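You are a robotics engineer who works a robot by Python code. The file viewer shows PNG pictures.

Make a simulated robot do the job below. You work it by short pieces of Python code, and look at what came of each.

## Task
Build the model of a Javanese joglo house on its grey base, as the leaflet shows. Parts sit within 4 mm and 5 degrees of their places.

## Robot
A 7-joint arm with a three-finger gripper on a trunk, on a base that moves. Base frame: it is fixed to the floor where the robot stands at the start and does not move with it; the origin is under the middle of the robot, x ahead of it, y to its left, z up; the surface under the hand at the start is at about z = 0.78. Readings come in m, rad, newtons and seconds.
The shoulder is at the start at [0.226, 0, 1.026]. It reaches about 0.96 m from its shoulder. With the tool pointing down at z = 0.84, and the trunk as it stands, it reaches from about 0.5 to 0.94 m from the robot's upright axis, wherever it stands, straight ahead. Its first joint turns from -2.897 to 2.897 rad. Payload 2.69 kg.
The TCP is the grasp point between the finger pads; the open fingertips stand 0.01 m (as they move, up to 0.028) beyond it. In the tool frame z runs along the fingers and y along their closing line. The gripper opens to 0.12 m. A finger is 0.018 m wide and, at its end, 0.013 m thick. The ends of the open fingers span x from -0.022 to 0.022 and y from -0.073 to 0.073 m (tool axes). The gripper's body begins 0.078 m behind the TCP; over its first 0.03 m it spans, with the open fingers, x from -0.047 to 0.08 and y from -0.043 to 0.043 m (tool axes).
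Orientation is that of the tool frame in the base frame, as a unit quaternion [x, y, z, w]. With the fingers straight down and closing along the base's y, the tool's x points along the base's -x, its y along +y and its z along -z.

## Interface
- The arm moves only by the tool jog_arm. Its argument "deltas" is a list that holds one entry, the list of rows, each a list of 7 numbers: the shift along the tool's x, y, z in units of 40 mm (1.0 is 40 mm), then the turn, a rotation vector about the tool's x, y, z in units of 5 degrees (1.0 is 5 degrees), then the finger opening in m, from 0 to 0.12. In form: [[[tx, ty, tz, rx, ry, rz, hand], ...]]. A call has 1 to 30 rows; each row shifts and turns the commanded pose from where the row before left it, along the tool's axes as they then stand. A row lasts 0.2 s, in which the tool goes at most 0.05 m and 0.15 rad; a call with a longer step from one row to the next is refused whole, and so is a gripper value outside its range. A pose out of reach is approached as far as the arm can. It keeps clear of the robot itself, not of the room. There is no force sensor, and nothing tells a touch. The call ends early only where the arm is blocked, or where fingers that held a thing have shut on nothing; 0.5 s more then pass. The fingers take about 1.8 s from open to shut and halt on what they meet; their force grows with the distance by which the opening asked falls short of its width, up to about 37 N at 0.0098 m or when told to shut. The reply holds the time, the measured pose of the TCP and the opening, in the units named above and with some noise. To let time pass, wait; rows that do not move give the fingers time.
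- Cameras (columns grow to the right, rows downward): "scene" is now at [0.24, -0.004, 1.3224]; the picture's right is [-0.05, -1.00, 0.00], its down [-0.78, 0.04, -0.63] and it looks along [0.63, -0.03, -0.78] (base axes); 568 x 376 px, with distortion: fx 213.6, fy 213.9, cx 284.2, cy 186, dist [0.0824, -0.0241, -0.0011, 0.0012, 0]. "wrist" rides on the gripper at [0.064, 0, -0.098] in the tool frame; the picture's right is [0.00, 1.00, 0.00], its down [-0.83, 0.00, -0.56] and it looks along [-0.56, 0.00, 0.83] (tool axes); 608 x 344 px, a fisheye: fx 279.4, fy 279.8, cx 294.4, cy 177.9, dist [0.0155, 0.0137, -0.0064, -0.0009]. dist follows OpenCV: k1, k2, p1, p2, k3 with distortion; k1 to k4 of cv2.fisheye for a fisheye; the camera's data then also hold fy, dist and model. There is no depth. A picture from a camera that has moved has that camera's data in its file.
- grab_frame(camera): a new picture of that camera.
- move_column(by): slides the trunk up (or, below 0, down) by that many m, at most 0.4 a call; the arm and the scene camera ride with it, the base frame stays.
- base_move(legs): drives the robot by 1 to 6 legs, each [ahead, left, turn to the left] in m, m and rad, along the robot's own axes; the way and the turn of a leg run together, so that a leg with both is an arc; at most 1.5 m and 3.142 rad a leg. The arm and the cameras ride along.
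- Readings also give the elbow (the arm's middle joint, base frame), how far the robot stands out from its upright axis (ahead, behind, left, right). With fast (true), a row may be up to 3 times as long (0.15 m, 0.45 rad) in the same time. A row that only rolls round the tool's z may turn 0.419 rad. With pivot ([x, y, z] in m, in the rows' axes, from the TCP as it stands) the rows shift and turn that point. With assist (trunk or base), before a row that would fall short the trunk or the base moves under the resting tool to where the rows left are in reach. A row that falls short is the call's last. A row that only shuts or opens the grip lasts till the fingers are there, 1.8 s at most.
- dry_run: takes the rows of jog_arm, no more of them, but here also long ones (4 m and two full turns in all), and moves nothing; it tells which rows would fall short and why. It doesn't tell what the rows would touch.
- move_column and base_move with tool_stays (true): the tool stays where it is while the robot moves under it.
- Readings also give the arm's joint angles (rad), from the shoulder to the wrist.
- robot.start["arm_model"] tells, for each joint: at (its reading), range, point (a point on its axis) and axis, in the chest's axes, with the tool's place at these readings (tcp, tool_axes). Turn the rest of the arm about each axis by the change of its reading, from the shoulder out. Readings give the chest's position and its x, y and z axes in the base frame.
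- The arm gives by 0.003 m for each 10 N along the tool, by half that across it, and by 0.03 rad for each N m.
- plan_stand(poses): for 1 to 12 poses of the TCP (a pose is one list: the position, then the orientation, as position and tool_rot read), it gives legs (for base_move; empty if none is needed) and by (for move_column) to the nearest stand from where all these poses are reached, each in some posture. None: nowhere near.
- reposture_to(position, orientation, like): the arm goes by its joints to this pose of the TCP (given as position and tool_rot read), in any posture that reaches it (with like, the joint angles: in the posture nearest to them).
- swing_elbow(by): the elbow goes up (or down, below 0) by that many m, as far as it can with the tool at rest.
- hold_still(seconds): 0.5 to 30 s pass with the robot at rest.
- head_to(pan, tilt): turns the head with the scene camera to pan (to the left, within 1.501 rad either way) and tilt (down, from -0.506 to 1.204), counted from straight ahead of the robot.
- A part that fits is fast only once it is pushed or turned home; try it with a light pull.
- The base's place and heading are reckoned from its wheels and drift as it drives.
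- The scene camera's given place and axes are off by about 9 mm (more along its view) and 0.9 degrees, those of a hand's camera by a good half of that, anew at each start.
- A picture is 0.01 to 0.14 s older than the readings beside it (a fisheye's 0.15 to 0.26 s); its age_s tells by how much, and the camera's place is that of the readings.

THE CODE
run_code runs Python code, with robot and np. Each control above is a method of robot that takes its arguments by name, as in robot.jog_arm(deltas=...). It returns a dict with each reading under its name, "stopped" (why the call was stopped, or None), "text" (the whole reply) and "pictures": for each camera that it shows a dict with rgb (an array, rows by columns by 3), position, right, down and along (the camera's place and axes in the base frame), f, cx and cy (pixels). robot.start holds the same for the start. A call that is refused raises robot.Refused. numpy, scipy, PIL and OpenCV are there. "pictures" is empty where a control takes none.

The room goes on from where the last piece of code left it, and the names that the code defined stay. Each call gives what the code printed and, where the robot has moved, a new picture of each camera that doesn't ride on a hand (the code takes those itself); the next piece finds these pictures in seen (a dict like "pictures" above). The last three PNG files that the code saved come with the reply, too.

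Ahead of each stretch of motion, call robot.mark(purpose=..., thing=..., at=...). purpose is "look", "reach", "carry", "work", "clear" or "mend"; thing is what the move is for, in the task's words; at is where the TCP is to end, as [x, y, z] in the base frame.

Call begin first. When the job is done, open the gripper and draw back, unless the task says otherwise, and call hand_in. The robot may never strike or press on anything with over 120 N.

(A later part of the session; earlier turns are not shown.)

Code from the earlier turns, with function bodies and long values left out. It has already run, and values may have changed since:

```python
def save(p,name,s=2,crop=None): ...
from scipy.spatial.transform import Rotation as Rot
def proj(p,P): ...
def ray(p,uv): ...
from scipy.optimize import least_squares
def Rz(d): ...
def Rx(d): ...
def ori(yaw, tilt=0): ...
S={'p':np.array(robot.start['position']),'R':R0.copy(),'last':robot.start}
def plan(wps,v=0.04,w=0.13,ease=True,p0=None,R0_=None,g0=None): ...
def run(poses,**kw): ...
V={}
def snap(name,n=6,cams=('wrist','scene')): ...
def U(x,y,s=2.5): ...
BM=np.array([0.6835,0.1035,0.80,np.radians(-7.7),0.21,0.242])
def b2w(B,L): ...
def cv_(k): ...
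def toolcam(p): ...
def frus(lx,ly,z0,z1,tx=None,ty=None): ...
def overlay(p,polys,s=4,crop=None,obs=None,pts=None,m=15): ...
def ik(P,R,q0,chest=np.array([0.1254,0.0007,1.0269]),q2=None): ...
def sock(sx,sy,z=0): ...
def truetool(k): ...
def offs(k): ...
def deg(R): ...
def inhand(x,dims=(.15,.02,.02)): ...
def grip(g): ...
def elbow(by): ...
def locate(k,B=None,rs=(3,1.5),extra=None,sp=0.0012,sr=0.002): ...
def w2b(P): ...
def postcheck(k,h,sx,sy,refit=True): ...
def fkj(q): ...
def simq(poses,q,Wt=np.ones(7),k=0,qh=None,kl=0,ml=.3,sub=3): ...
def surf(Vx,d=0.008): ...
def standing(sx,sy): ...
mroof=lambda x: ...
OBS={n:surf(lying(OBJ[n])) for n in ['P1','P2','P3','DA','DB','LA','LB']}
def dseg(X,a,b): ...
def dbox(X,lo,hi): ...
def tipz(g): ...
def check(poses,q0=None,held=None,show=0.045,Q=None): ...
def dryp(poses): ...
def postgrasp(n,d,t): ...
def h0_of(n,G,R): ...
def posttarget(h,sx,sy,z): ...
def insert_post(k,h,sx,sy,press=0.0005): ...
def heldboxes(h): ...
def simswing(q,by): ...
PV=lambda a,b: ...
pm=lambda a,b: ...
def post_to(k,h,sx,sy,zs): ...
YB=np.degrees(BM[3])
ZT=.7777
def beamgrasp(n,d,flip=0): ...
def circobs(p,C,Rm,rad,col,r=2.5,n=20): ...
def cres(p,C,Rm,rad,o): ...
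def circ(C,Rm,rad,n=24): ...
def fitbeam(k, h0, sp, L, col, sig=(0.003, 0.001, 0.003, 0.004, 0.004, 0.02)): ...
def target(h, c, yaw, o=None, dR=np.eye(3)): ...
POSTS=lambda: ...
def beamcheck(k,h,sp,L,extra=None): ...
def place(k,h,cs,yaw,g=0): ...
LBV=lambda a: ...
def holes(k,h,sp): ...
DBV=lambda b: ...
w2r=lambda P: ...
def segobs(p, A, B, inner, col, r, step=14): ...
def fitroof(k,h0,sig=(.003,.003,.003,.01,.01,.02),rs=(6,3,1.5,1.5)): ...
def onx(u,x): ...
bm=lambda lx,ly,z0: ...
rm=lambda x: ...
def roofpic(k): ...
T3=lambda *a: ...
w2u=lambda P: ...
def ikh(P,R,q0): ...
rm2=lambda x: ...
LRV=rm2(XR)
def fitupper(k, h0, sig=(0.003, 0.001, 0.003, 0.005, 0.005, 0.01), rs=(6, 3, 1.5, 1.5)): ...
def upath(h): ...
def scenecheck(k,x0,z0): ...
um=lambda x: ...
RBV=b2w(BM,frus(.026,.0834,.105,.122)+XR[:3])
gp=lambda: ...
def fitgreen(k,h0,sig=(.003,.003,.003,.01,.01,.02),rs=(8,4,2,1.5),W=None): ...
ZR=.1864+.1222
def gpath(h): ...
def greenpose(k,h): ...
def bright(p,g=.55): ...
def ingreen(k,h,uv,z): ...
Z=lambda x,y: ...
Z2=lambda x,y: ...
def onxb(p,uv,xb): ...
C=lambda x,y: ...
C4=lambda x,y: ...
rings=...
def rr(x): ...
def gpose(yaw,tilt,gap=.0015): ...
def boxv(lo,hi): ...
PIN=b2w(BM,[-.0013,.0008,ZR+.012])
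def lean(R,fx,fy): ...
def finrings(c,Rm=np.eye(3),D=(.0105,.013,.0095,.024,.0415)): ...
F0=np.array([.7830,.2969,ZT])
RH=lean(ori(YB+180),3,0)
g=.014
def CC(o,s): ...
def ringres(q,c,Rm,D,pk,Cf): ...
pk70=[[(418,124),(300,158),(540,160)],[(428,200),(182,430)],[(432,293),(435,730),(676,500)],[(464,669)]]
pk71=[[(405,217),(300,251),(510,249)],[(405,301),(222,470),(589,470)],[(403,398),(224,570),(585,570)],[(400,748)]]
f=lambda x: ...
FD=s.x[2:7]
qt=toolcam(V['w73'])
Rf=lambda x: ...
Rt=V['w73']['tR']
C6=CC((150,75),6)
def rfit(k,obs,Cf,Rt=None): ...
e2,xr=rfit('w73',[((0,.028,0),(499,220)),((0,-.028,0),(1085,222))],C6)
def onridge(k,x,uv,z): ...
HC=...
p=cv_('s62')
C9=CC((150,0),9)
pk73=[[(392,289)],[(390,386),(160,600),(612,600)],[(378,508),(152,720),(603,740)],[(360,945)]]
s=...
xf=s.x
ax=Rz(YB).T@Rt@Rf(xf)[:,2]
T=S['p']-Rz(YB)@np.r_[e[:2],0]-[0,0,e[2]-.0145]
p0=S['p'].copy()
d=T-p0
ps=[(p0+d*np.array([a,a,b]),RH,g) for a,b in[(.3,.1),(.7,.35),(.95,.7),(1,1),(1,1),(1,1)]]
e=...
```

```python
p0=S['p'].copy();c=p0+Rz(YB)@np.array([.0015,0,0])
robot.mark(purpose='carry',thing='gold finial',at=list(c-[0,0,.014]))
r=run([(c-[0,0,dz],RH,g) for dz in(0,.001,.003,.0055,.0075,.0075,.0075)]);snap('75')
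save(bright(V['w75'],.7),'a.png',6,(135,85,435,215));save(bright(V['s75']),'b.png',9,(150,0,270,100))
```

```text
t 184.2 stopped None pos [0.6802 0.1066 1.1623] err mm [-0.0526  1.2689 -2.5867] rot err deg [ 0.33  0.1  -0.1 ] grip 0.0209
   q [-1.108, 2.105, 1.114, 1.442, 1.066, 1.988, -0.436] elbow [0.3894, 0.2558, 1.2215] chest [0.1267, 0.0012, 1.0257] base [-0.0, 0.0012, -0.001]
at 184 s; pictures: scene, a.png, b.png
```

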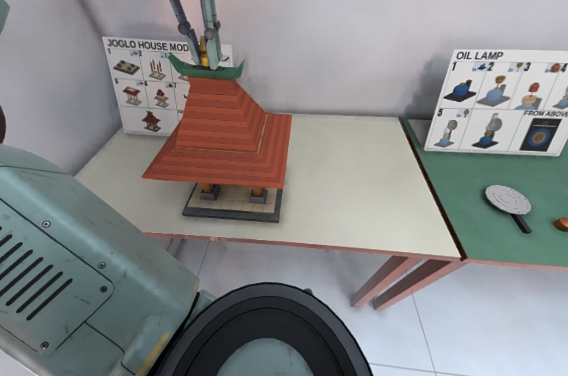

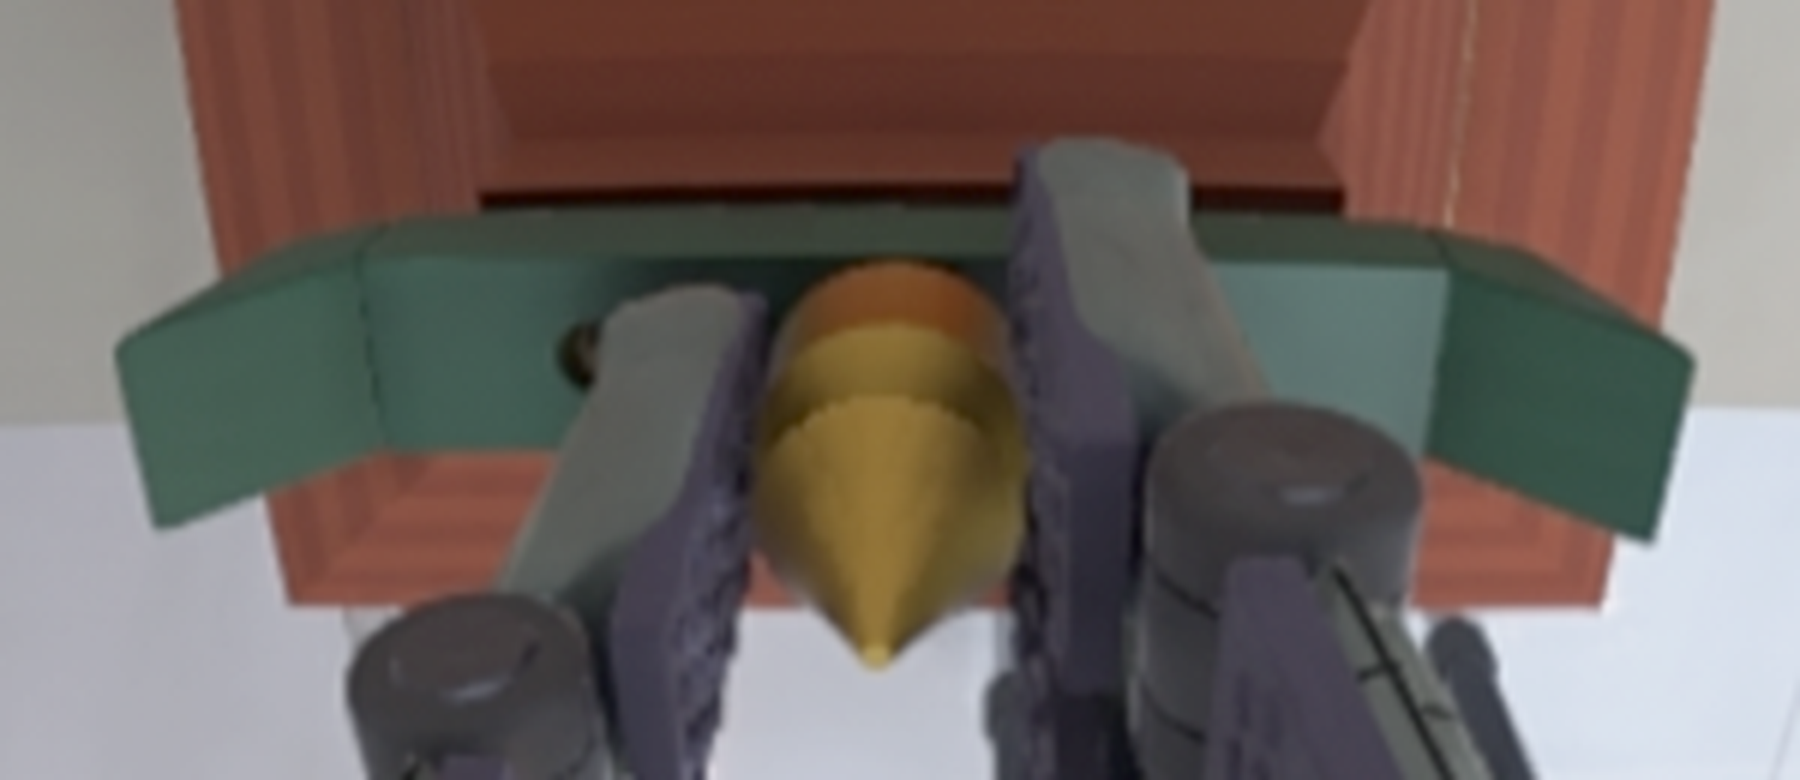

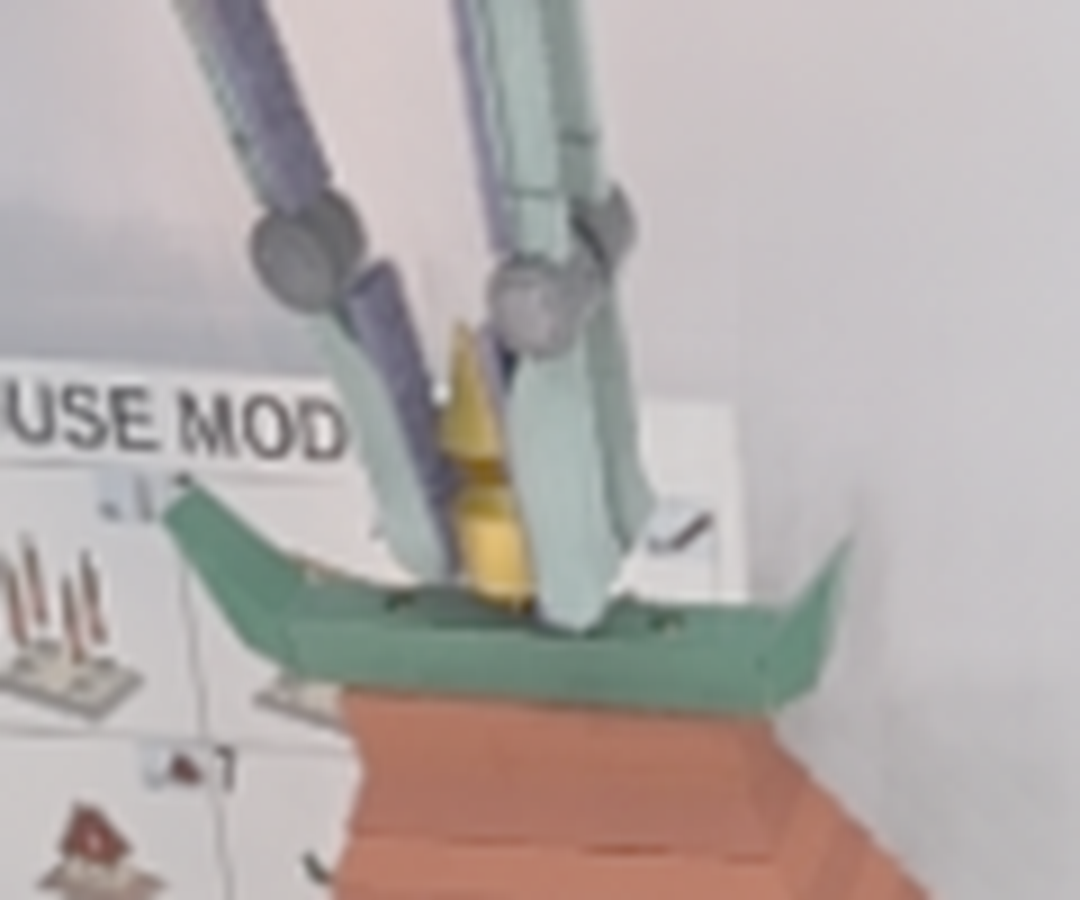

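```python
e,_=rfit('w75',list(zip(HC[:5],[(113,347),(157,532),(1698,358),(1653,546),(1449,270)])),CC((135,85),6))
assert np.abs(e[:2]).max()<.0012 and .003<e[2]<.008
p0=S['p'].copy();D_=e[2]+.002
robot.mark(purpose='work',thing='gold finial',at=list(p0-[0,0,D_]))
r=run([(p0-[0,0,D_*a],RH,g) for a in(.35,.65,.87,1,1,1)]);snap('76')
save(bright(V['w76'],.7),'a.png',6,(135,85,435,215));save(bright(V['s76']),'b.png',9,(150,0,270,100))
```

```text
res [-0.18  0.06  0.08 -0.06  0.01  0.08 -0.18 -0.36  0.25  0.26] yaw -0.4537747230961399
finial foot minus pin base, mm [0.0174 0.2317 5.5822]
t 185.5 stopped None pos [0.6798 0.1075 1.1563] err mm [-0.4526  2.1689 -1.0045] rot err deg [ 0.22  0.23 -0.1 ] grip 0.0209
   q [-1.115, 2.093, 1.117, 1.461, 1.07, 1.976, -0.443] elbow [0.3878, 0.2586, 1.221] chest [0.1267, 0.0012, 1.0257] base [-0.0, 0.0012, -0.001]
at 186 s; pictures: scene, a.png, b.png
```

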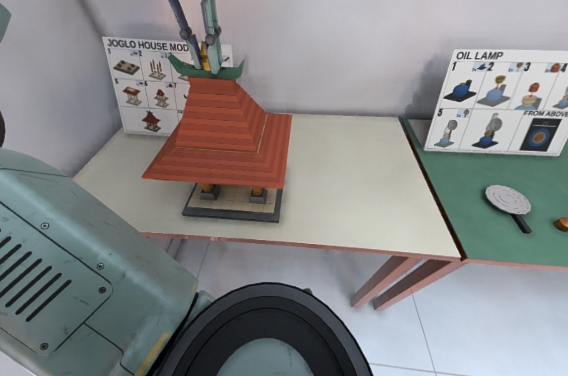

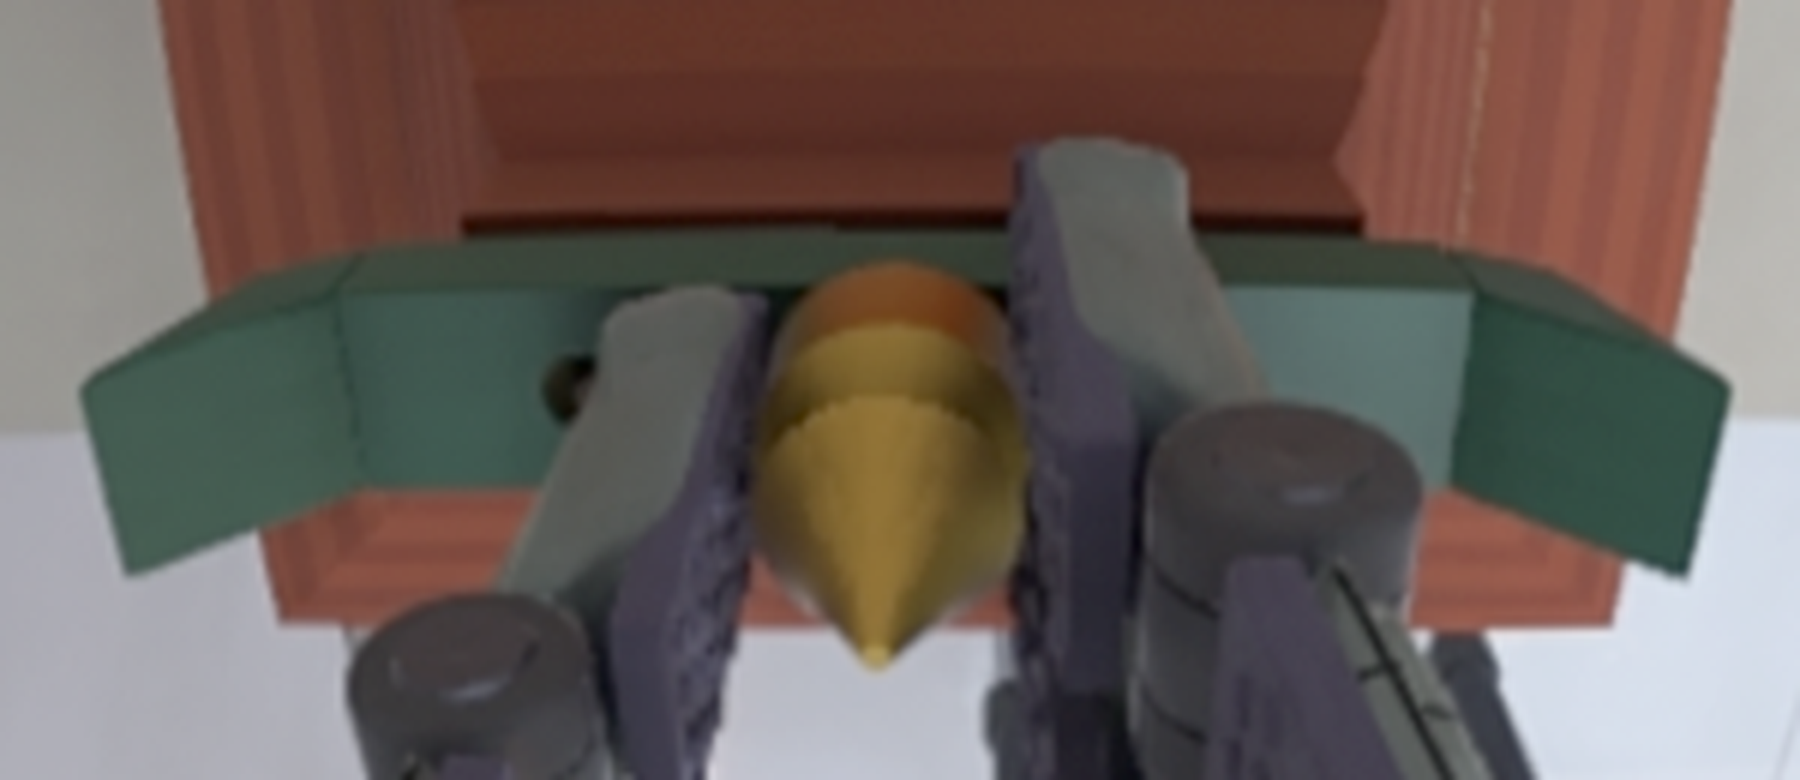

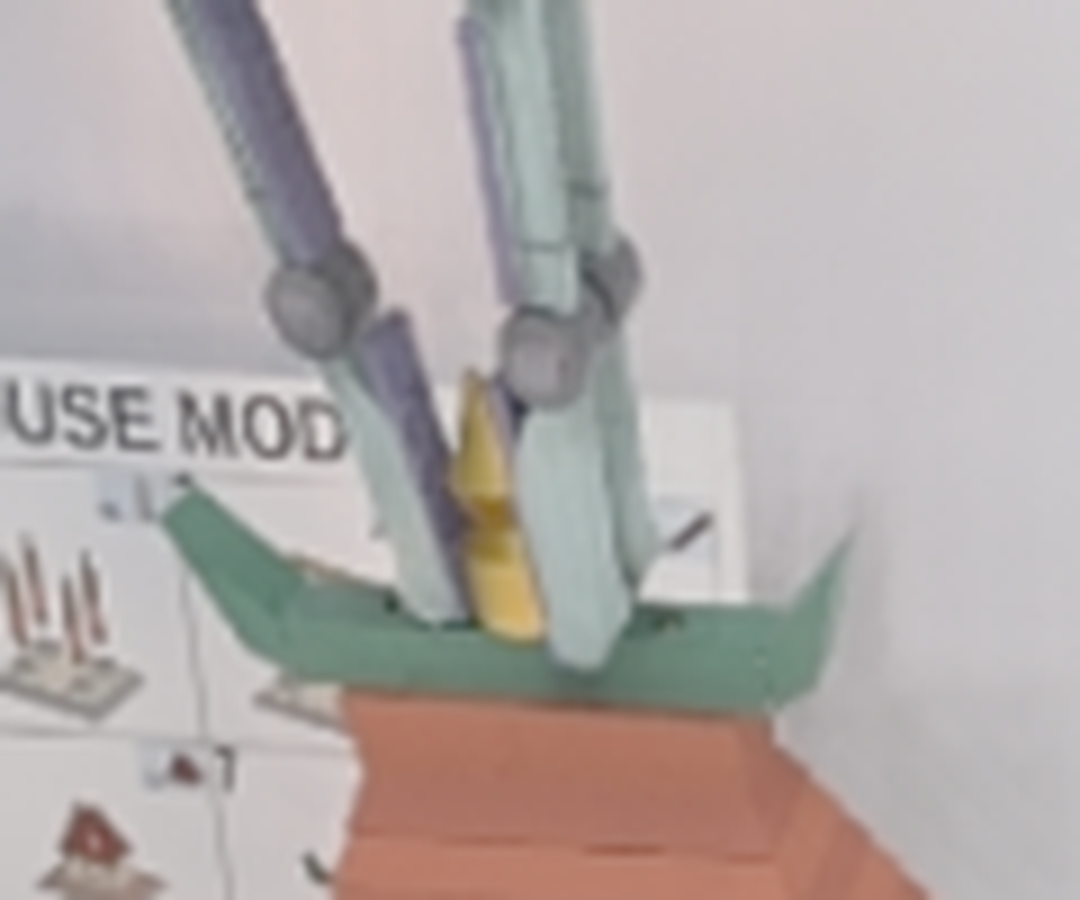

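```python
e,_=rfit('w76',list(zip(HC[:6],[(78,387),(127,579),(1733,388),(1688,580),(1473,295),(1449,489)])),CC((135,85),6))
p0=S['p'].copy()
rel=[(p0+[0,0,.001],RH,.024),(p0+[0,0,.002],RH,.042),(p0+[0,0,.002],RH,.042)]
out=[(p0+Rz(YB)@[-.012,0,.022],lean(ori(YB+180),7,0),.046,.02),(b2w(BM,[-.06,.004,.395]),lean(ori(YB+180),20,0),.055),(b2w(BM,[-.14,.03,.41]),lean(ori(YB+180),42,0),.06)]
ps=plan(out,p0=rel[-1][0],g0=.042)
OBS['fin']=np.vstack(finrings(PIN,D=FD))
check(ps,show=.06);check(ps[-1:],Q=simq(ps,S['last']['joint angles'])[-1:],show=.14);dryp(rel+ps)
```

```text
res [-0.31  0.19  0.22 -0.24  0.16 -0.19 -0.59 -0.24  0.18  0.05  0.32  0.42] yaw 0.0077339948703363985
finial foot minus pin base, mm [-0.238   0.4049 -1.7854]
7 rows; qend [-1.66  1.77  0.5   2.05  1.16  1.71 -0.52] margin [1.2  0.05 1.47 0.51 1.7  0.05 2.46] elbow [0.212 0.348 1.127]
    {'UR-fing': (0.018, 0), 'ridge-fing': (0.016, 0), 'fin-fing': (0.01, 0)}
1 rows; qend [-1.66  1.77  0.5   2.05  1.16  1.71 -0.52] margin [1.2  0.4  2.07 0.51 1.7  0.3  2.48] elbow [0.212 0.348 1.127]
    {'UR-fing': (0.137, 0), 'ridge-fing': (0.12, 0), 'fin-fing': (0.115, 0)}
every row is in reach
at 186 s; pictures: scene
```

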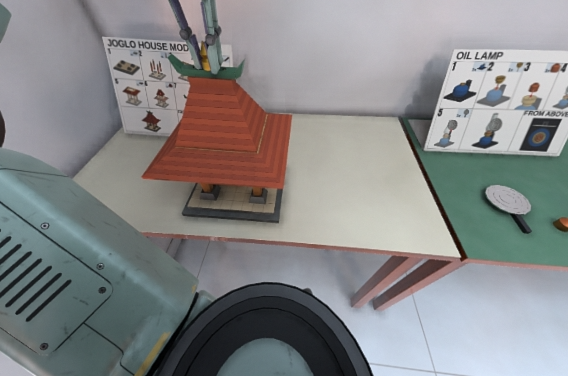

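```python
robot.mark(purpose='clear',thing='gold finial',at=list(ps[-1][0]))
r=run(rel)
if not r['stopped'] and r['gripper_width']>.036:
    r=run(ps+[ps[-1]]);snap('77')
    save(bright(V['w77']),'a.png',2.5);save(bright(V['s77']),'b.png',5,(80,0,330,240))
```

```text
t 186.2 stopped None pos [0.6806 0.1071 1.1573] err mm [ 0.3474  1.7689 -2.0045] rot err deg [ 0.12  0.23 -0.56] grip 0.0419
   q [-1.11, 2.094, 1.117, 1.452, 1.072, 1.979, -0.431] elbow [0.3914, 0.2593, 1.2216] chest [0.1267, 0.0012, 1.0257] base [-0.0, 0.0012, -0.001]
t 188.0 stopped None pos [0.5422 0.1542 1.2154] err mm [-1.9647  2.5809 -0.3282] rot err deg [ 0.18 -0.08 -0.35] grip 0.0592
   q [-1.674, 1.766, 0.501, 2.047, 1.15, 1.698, -0.504] elbow [0.2077, 0.3463, 1.1268] chest [0.1256, 0.0002, 1.026] base [-0.0, 0.0012, -0.001]
at 188 s; pictures: scene, a.png, b.png
```

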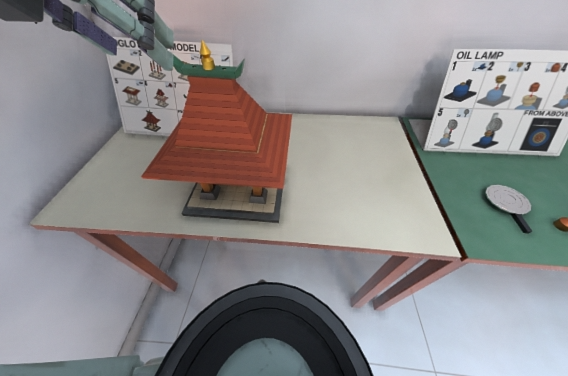

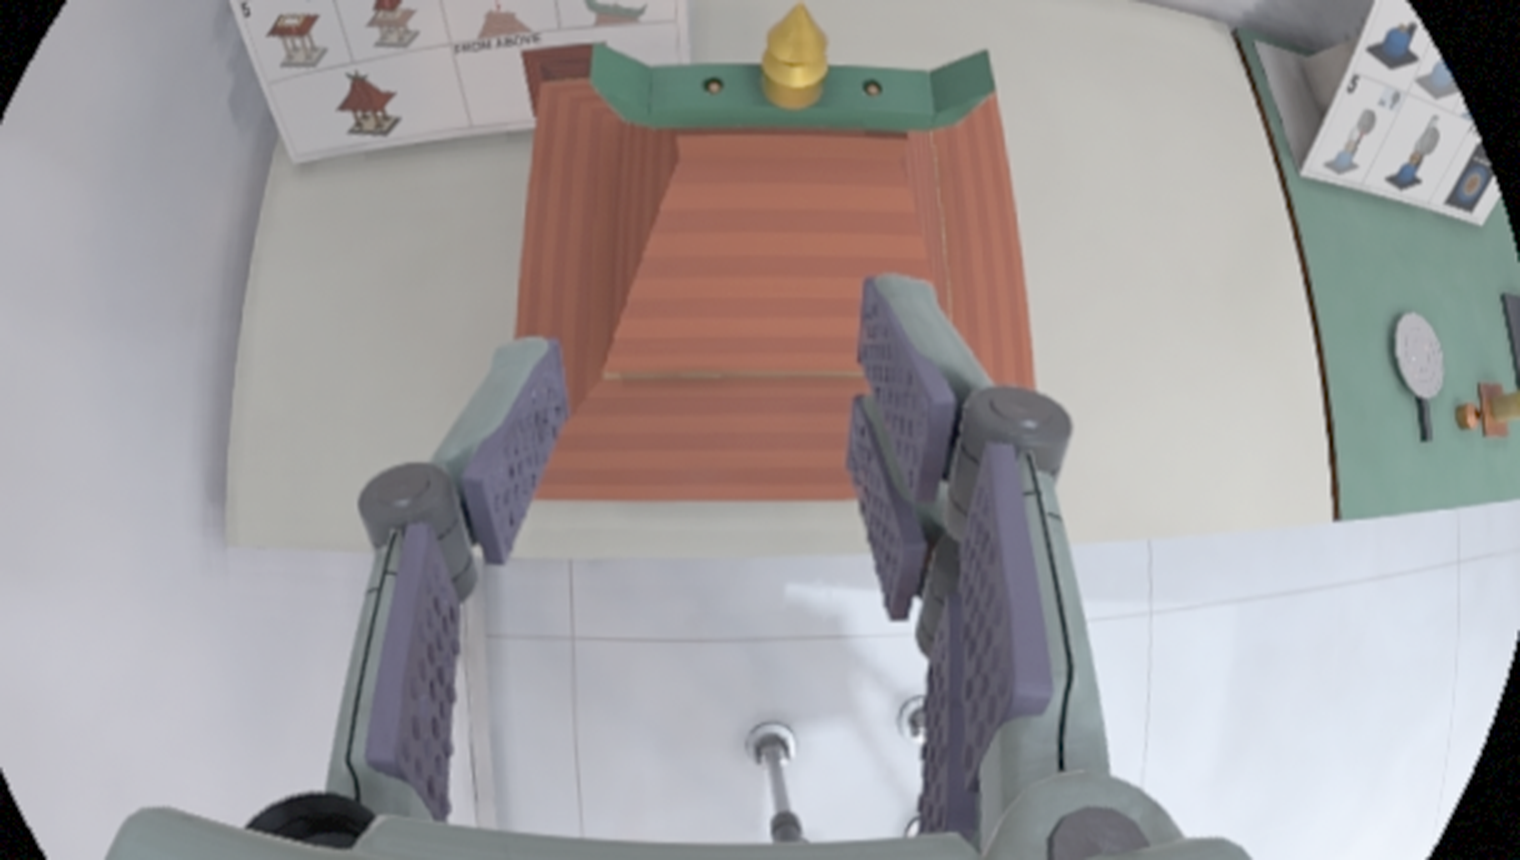

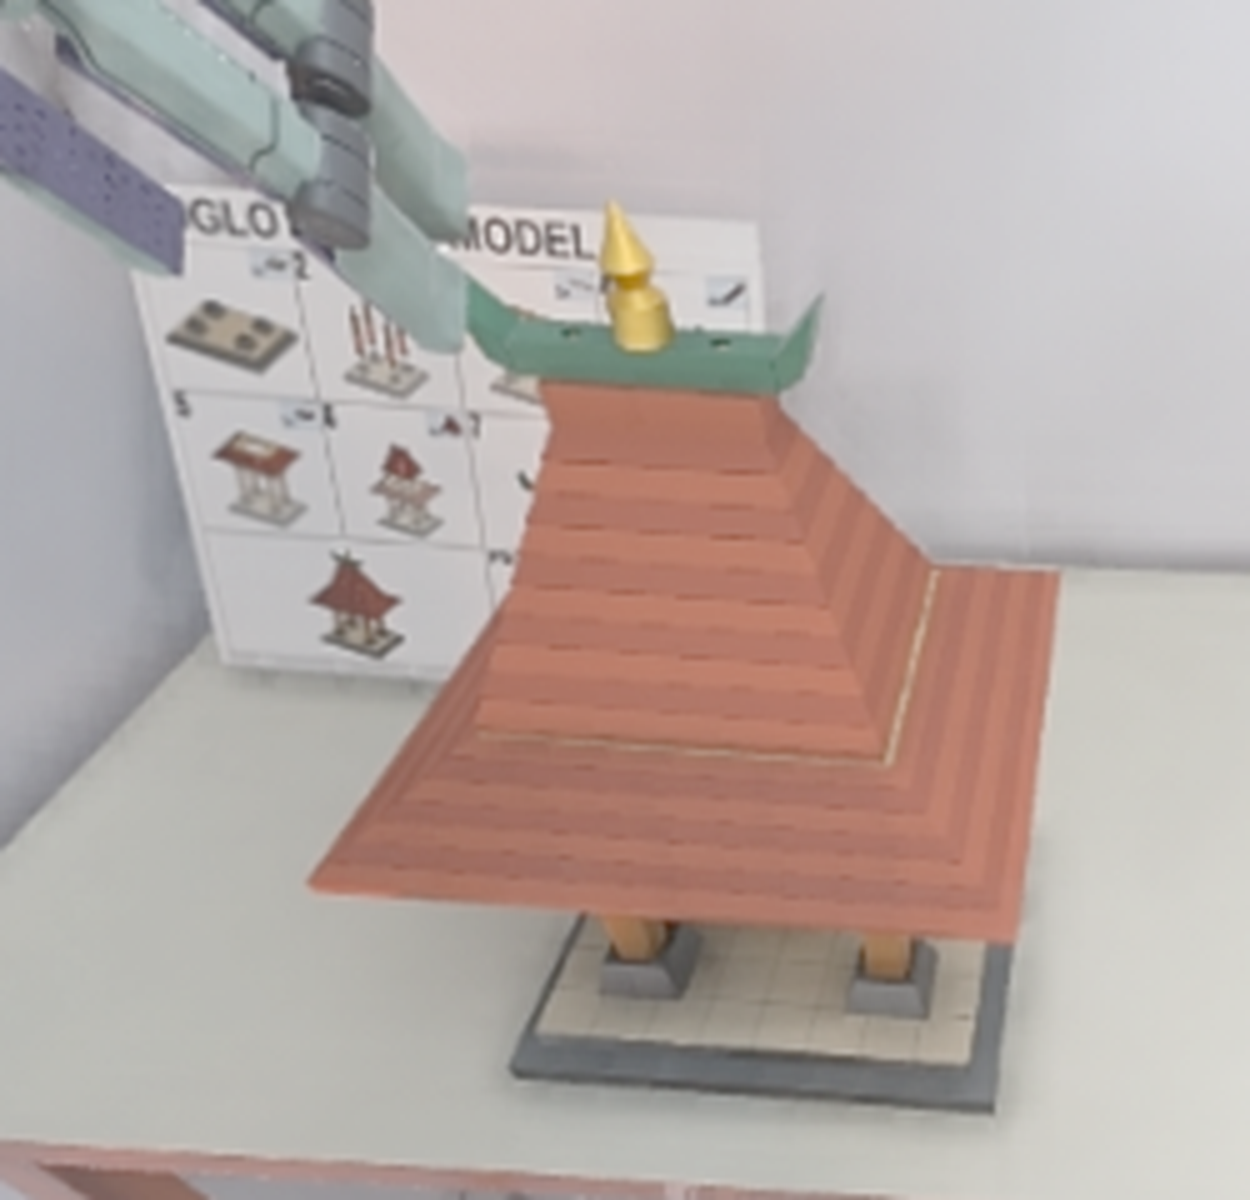

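```python
locate('s77',sp=.001,sr=.001,rs=(1.5,1),extra=[(LRV,'red')]);locate('w77',extra=[(LRV,'red')],rs=(4,2,1.5))
ps_,pw=cv_('s77'),cv_('w77');C5=CC((80,0),5)
def tr(a,b):
    A=[];B=[]
    for p,uv in((ps_,a),(pw,b)):
        d=ray(p,uv);d=d/np.linalg.norm(d);M=np.eye(3)-np.outer(d,d);A.append(M);B.append(M@p['position'])
    return w2b(np.linalg.lstsq(np.vstack(A),np.concatenate(B),rcond=None)[0])*1000
print('tip',tr(C5(611,201),U(800,5)),'holes',tr(C5(571,332),U(713,86)),tr(C5(721,343),U(872,88)))
print('scene only: tip',onxb(ps_,C5(611,201),-.0013))
ridge=b2w(BM,frus(.02,.099,ZR,ZR+.012))
save(overlay(ps_,[LRV,RBV,ridge],6,crop=(130,25,305,230),pts=np.vstack(finrings(b2w(BM,[0,0,ZR+.012]),D=FD))[::2]),'f.png',1)
save(np.vstack([V['s1']['rgb'],V['s77']['rgb']]),'g.png',2)
```

```text
s77 n 9 [0, 0, 0, 0, 20] d [ 0.9  0.3 -0.7  0.4 -0.1  1. ] med 0.78 offs [-226.4863 -164.7592   -4.6659] [ -3.1  -30.93   5.03]
w77 n 0 [0, 0, 0, 0, 24] d [ 1.2  2.1  0.7 -4.7  1.1 -2.6] med 0.38 offs [-5.225   0.2276 -3.5392] [-0.01  0.11 -0.25]
tip [ -1.4894   1.9855 361.5434] holes [ -3.2975  29.4936 320.721 ] [ -2.4987 -26.6943 320.1079]
scene only: tip [ -1.3     -0.0645 363.132 ]
at 188 s; pictures: f.png, g.png
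```

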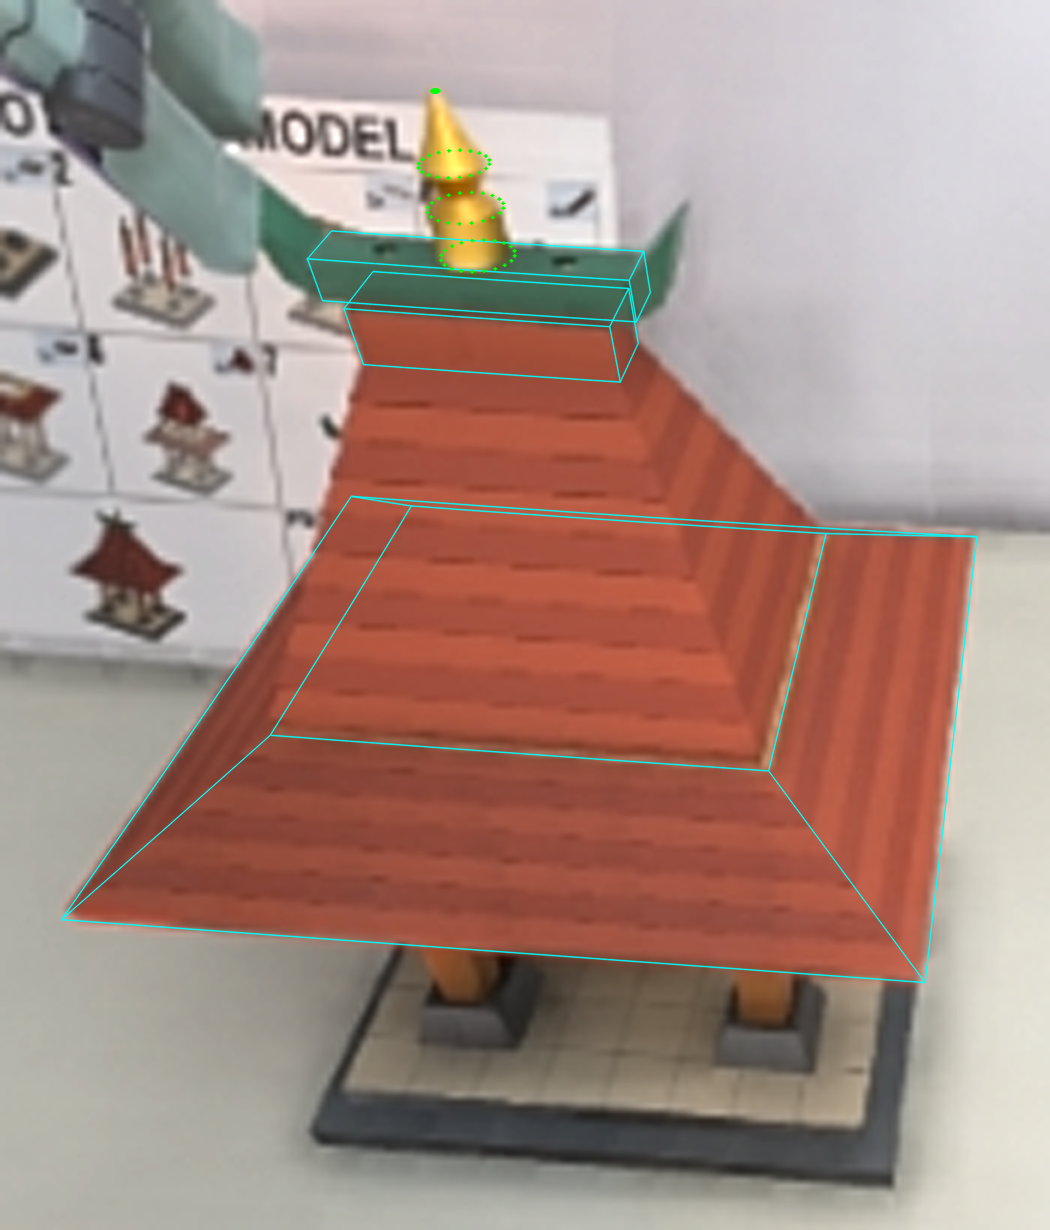

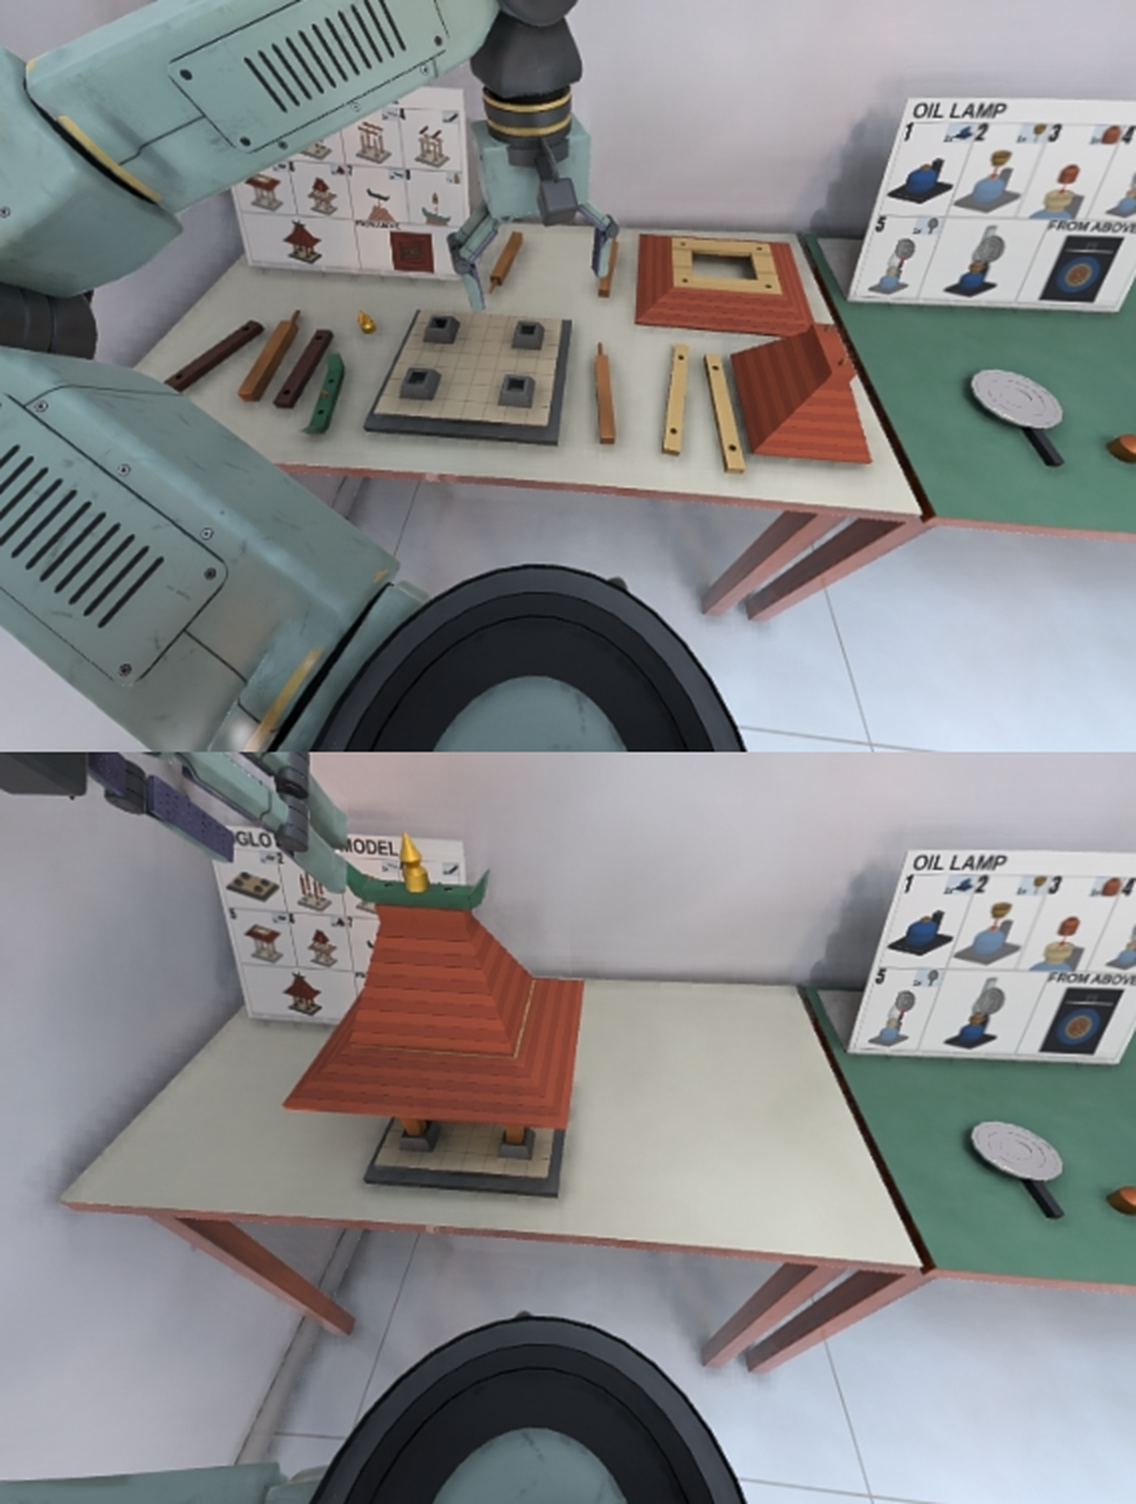

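Request:
hand_in()

```text
Handed in.
```

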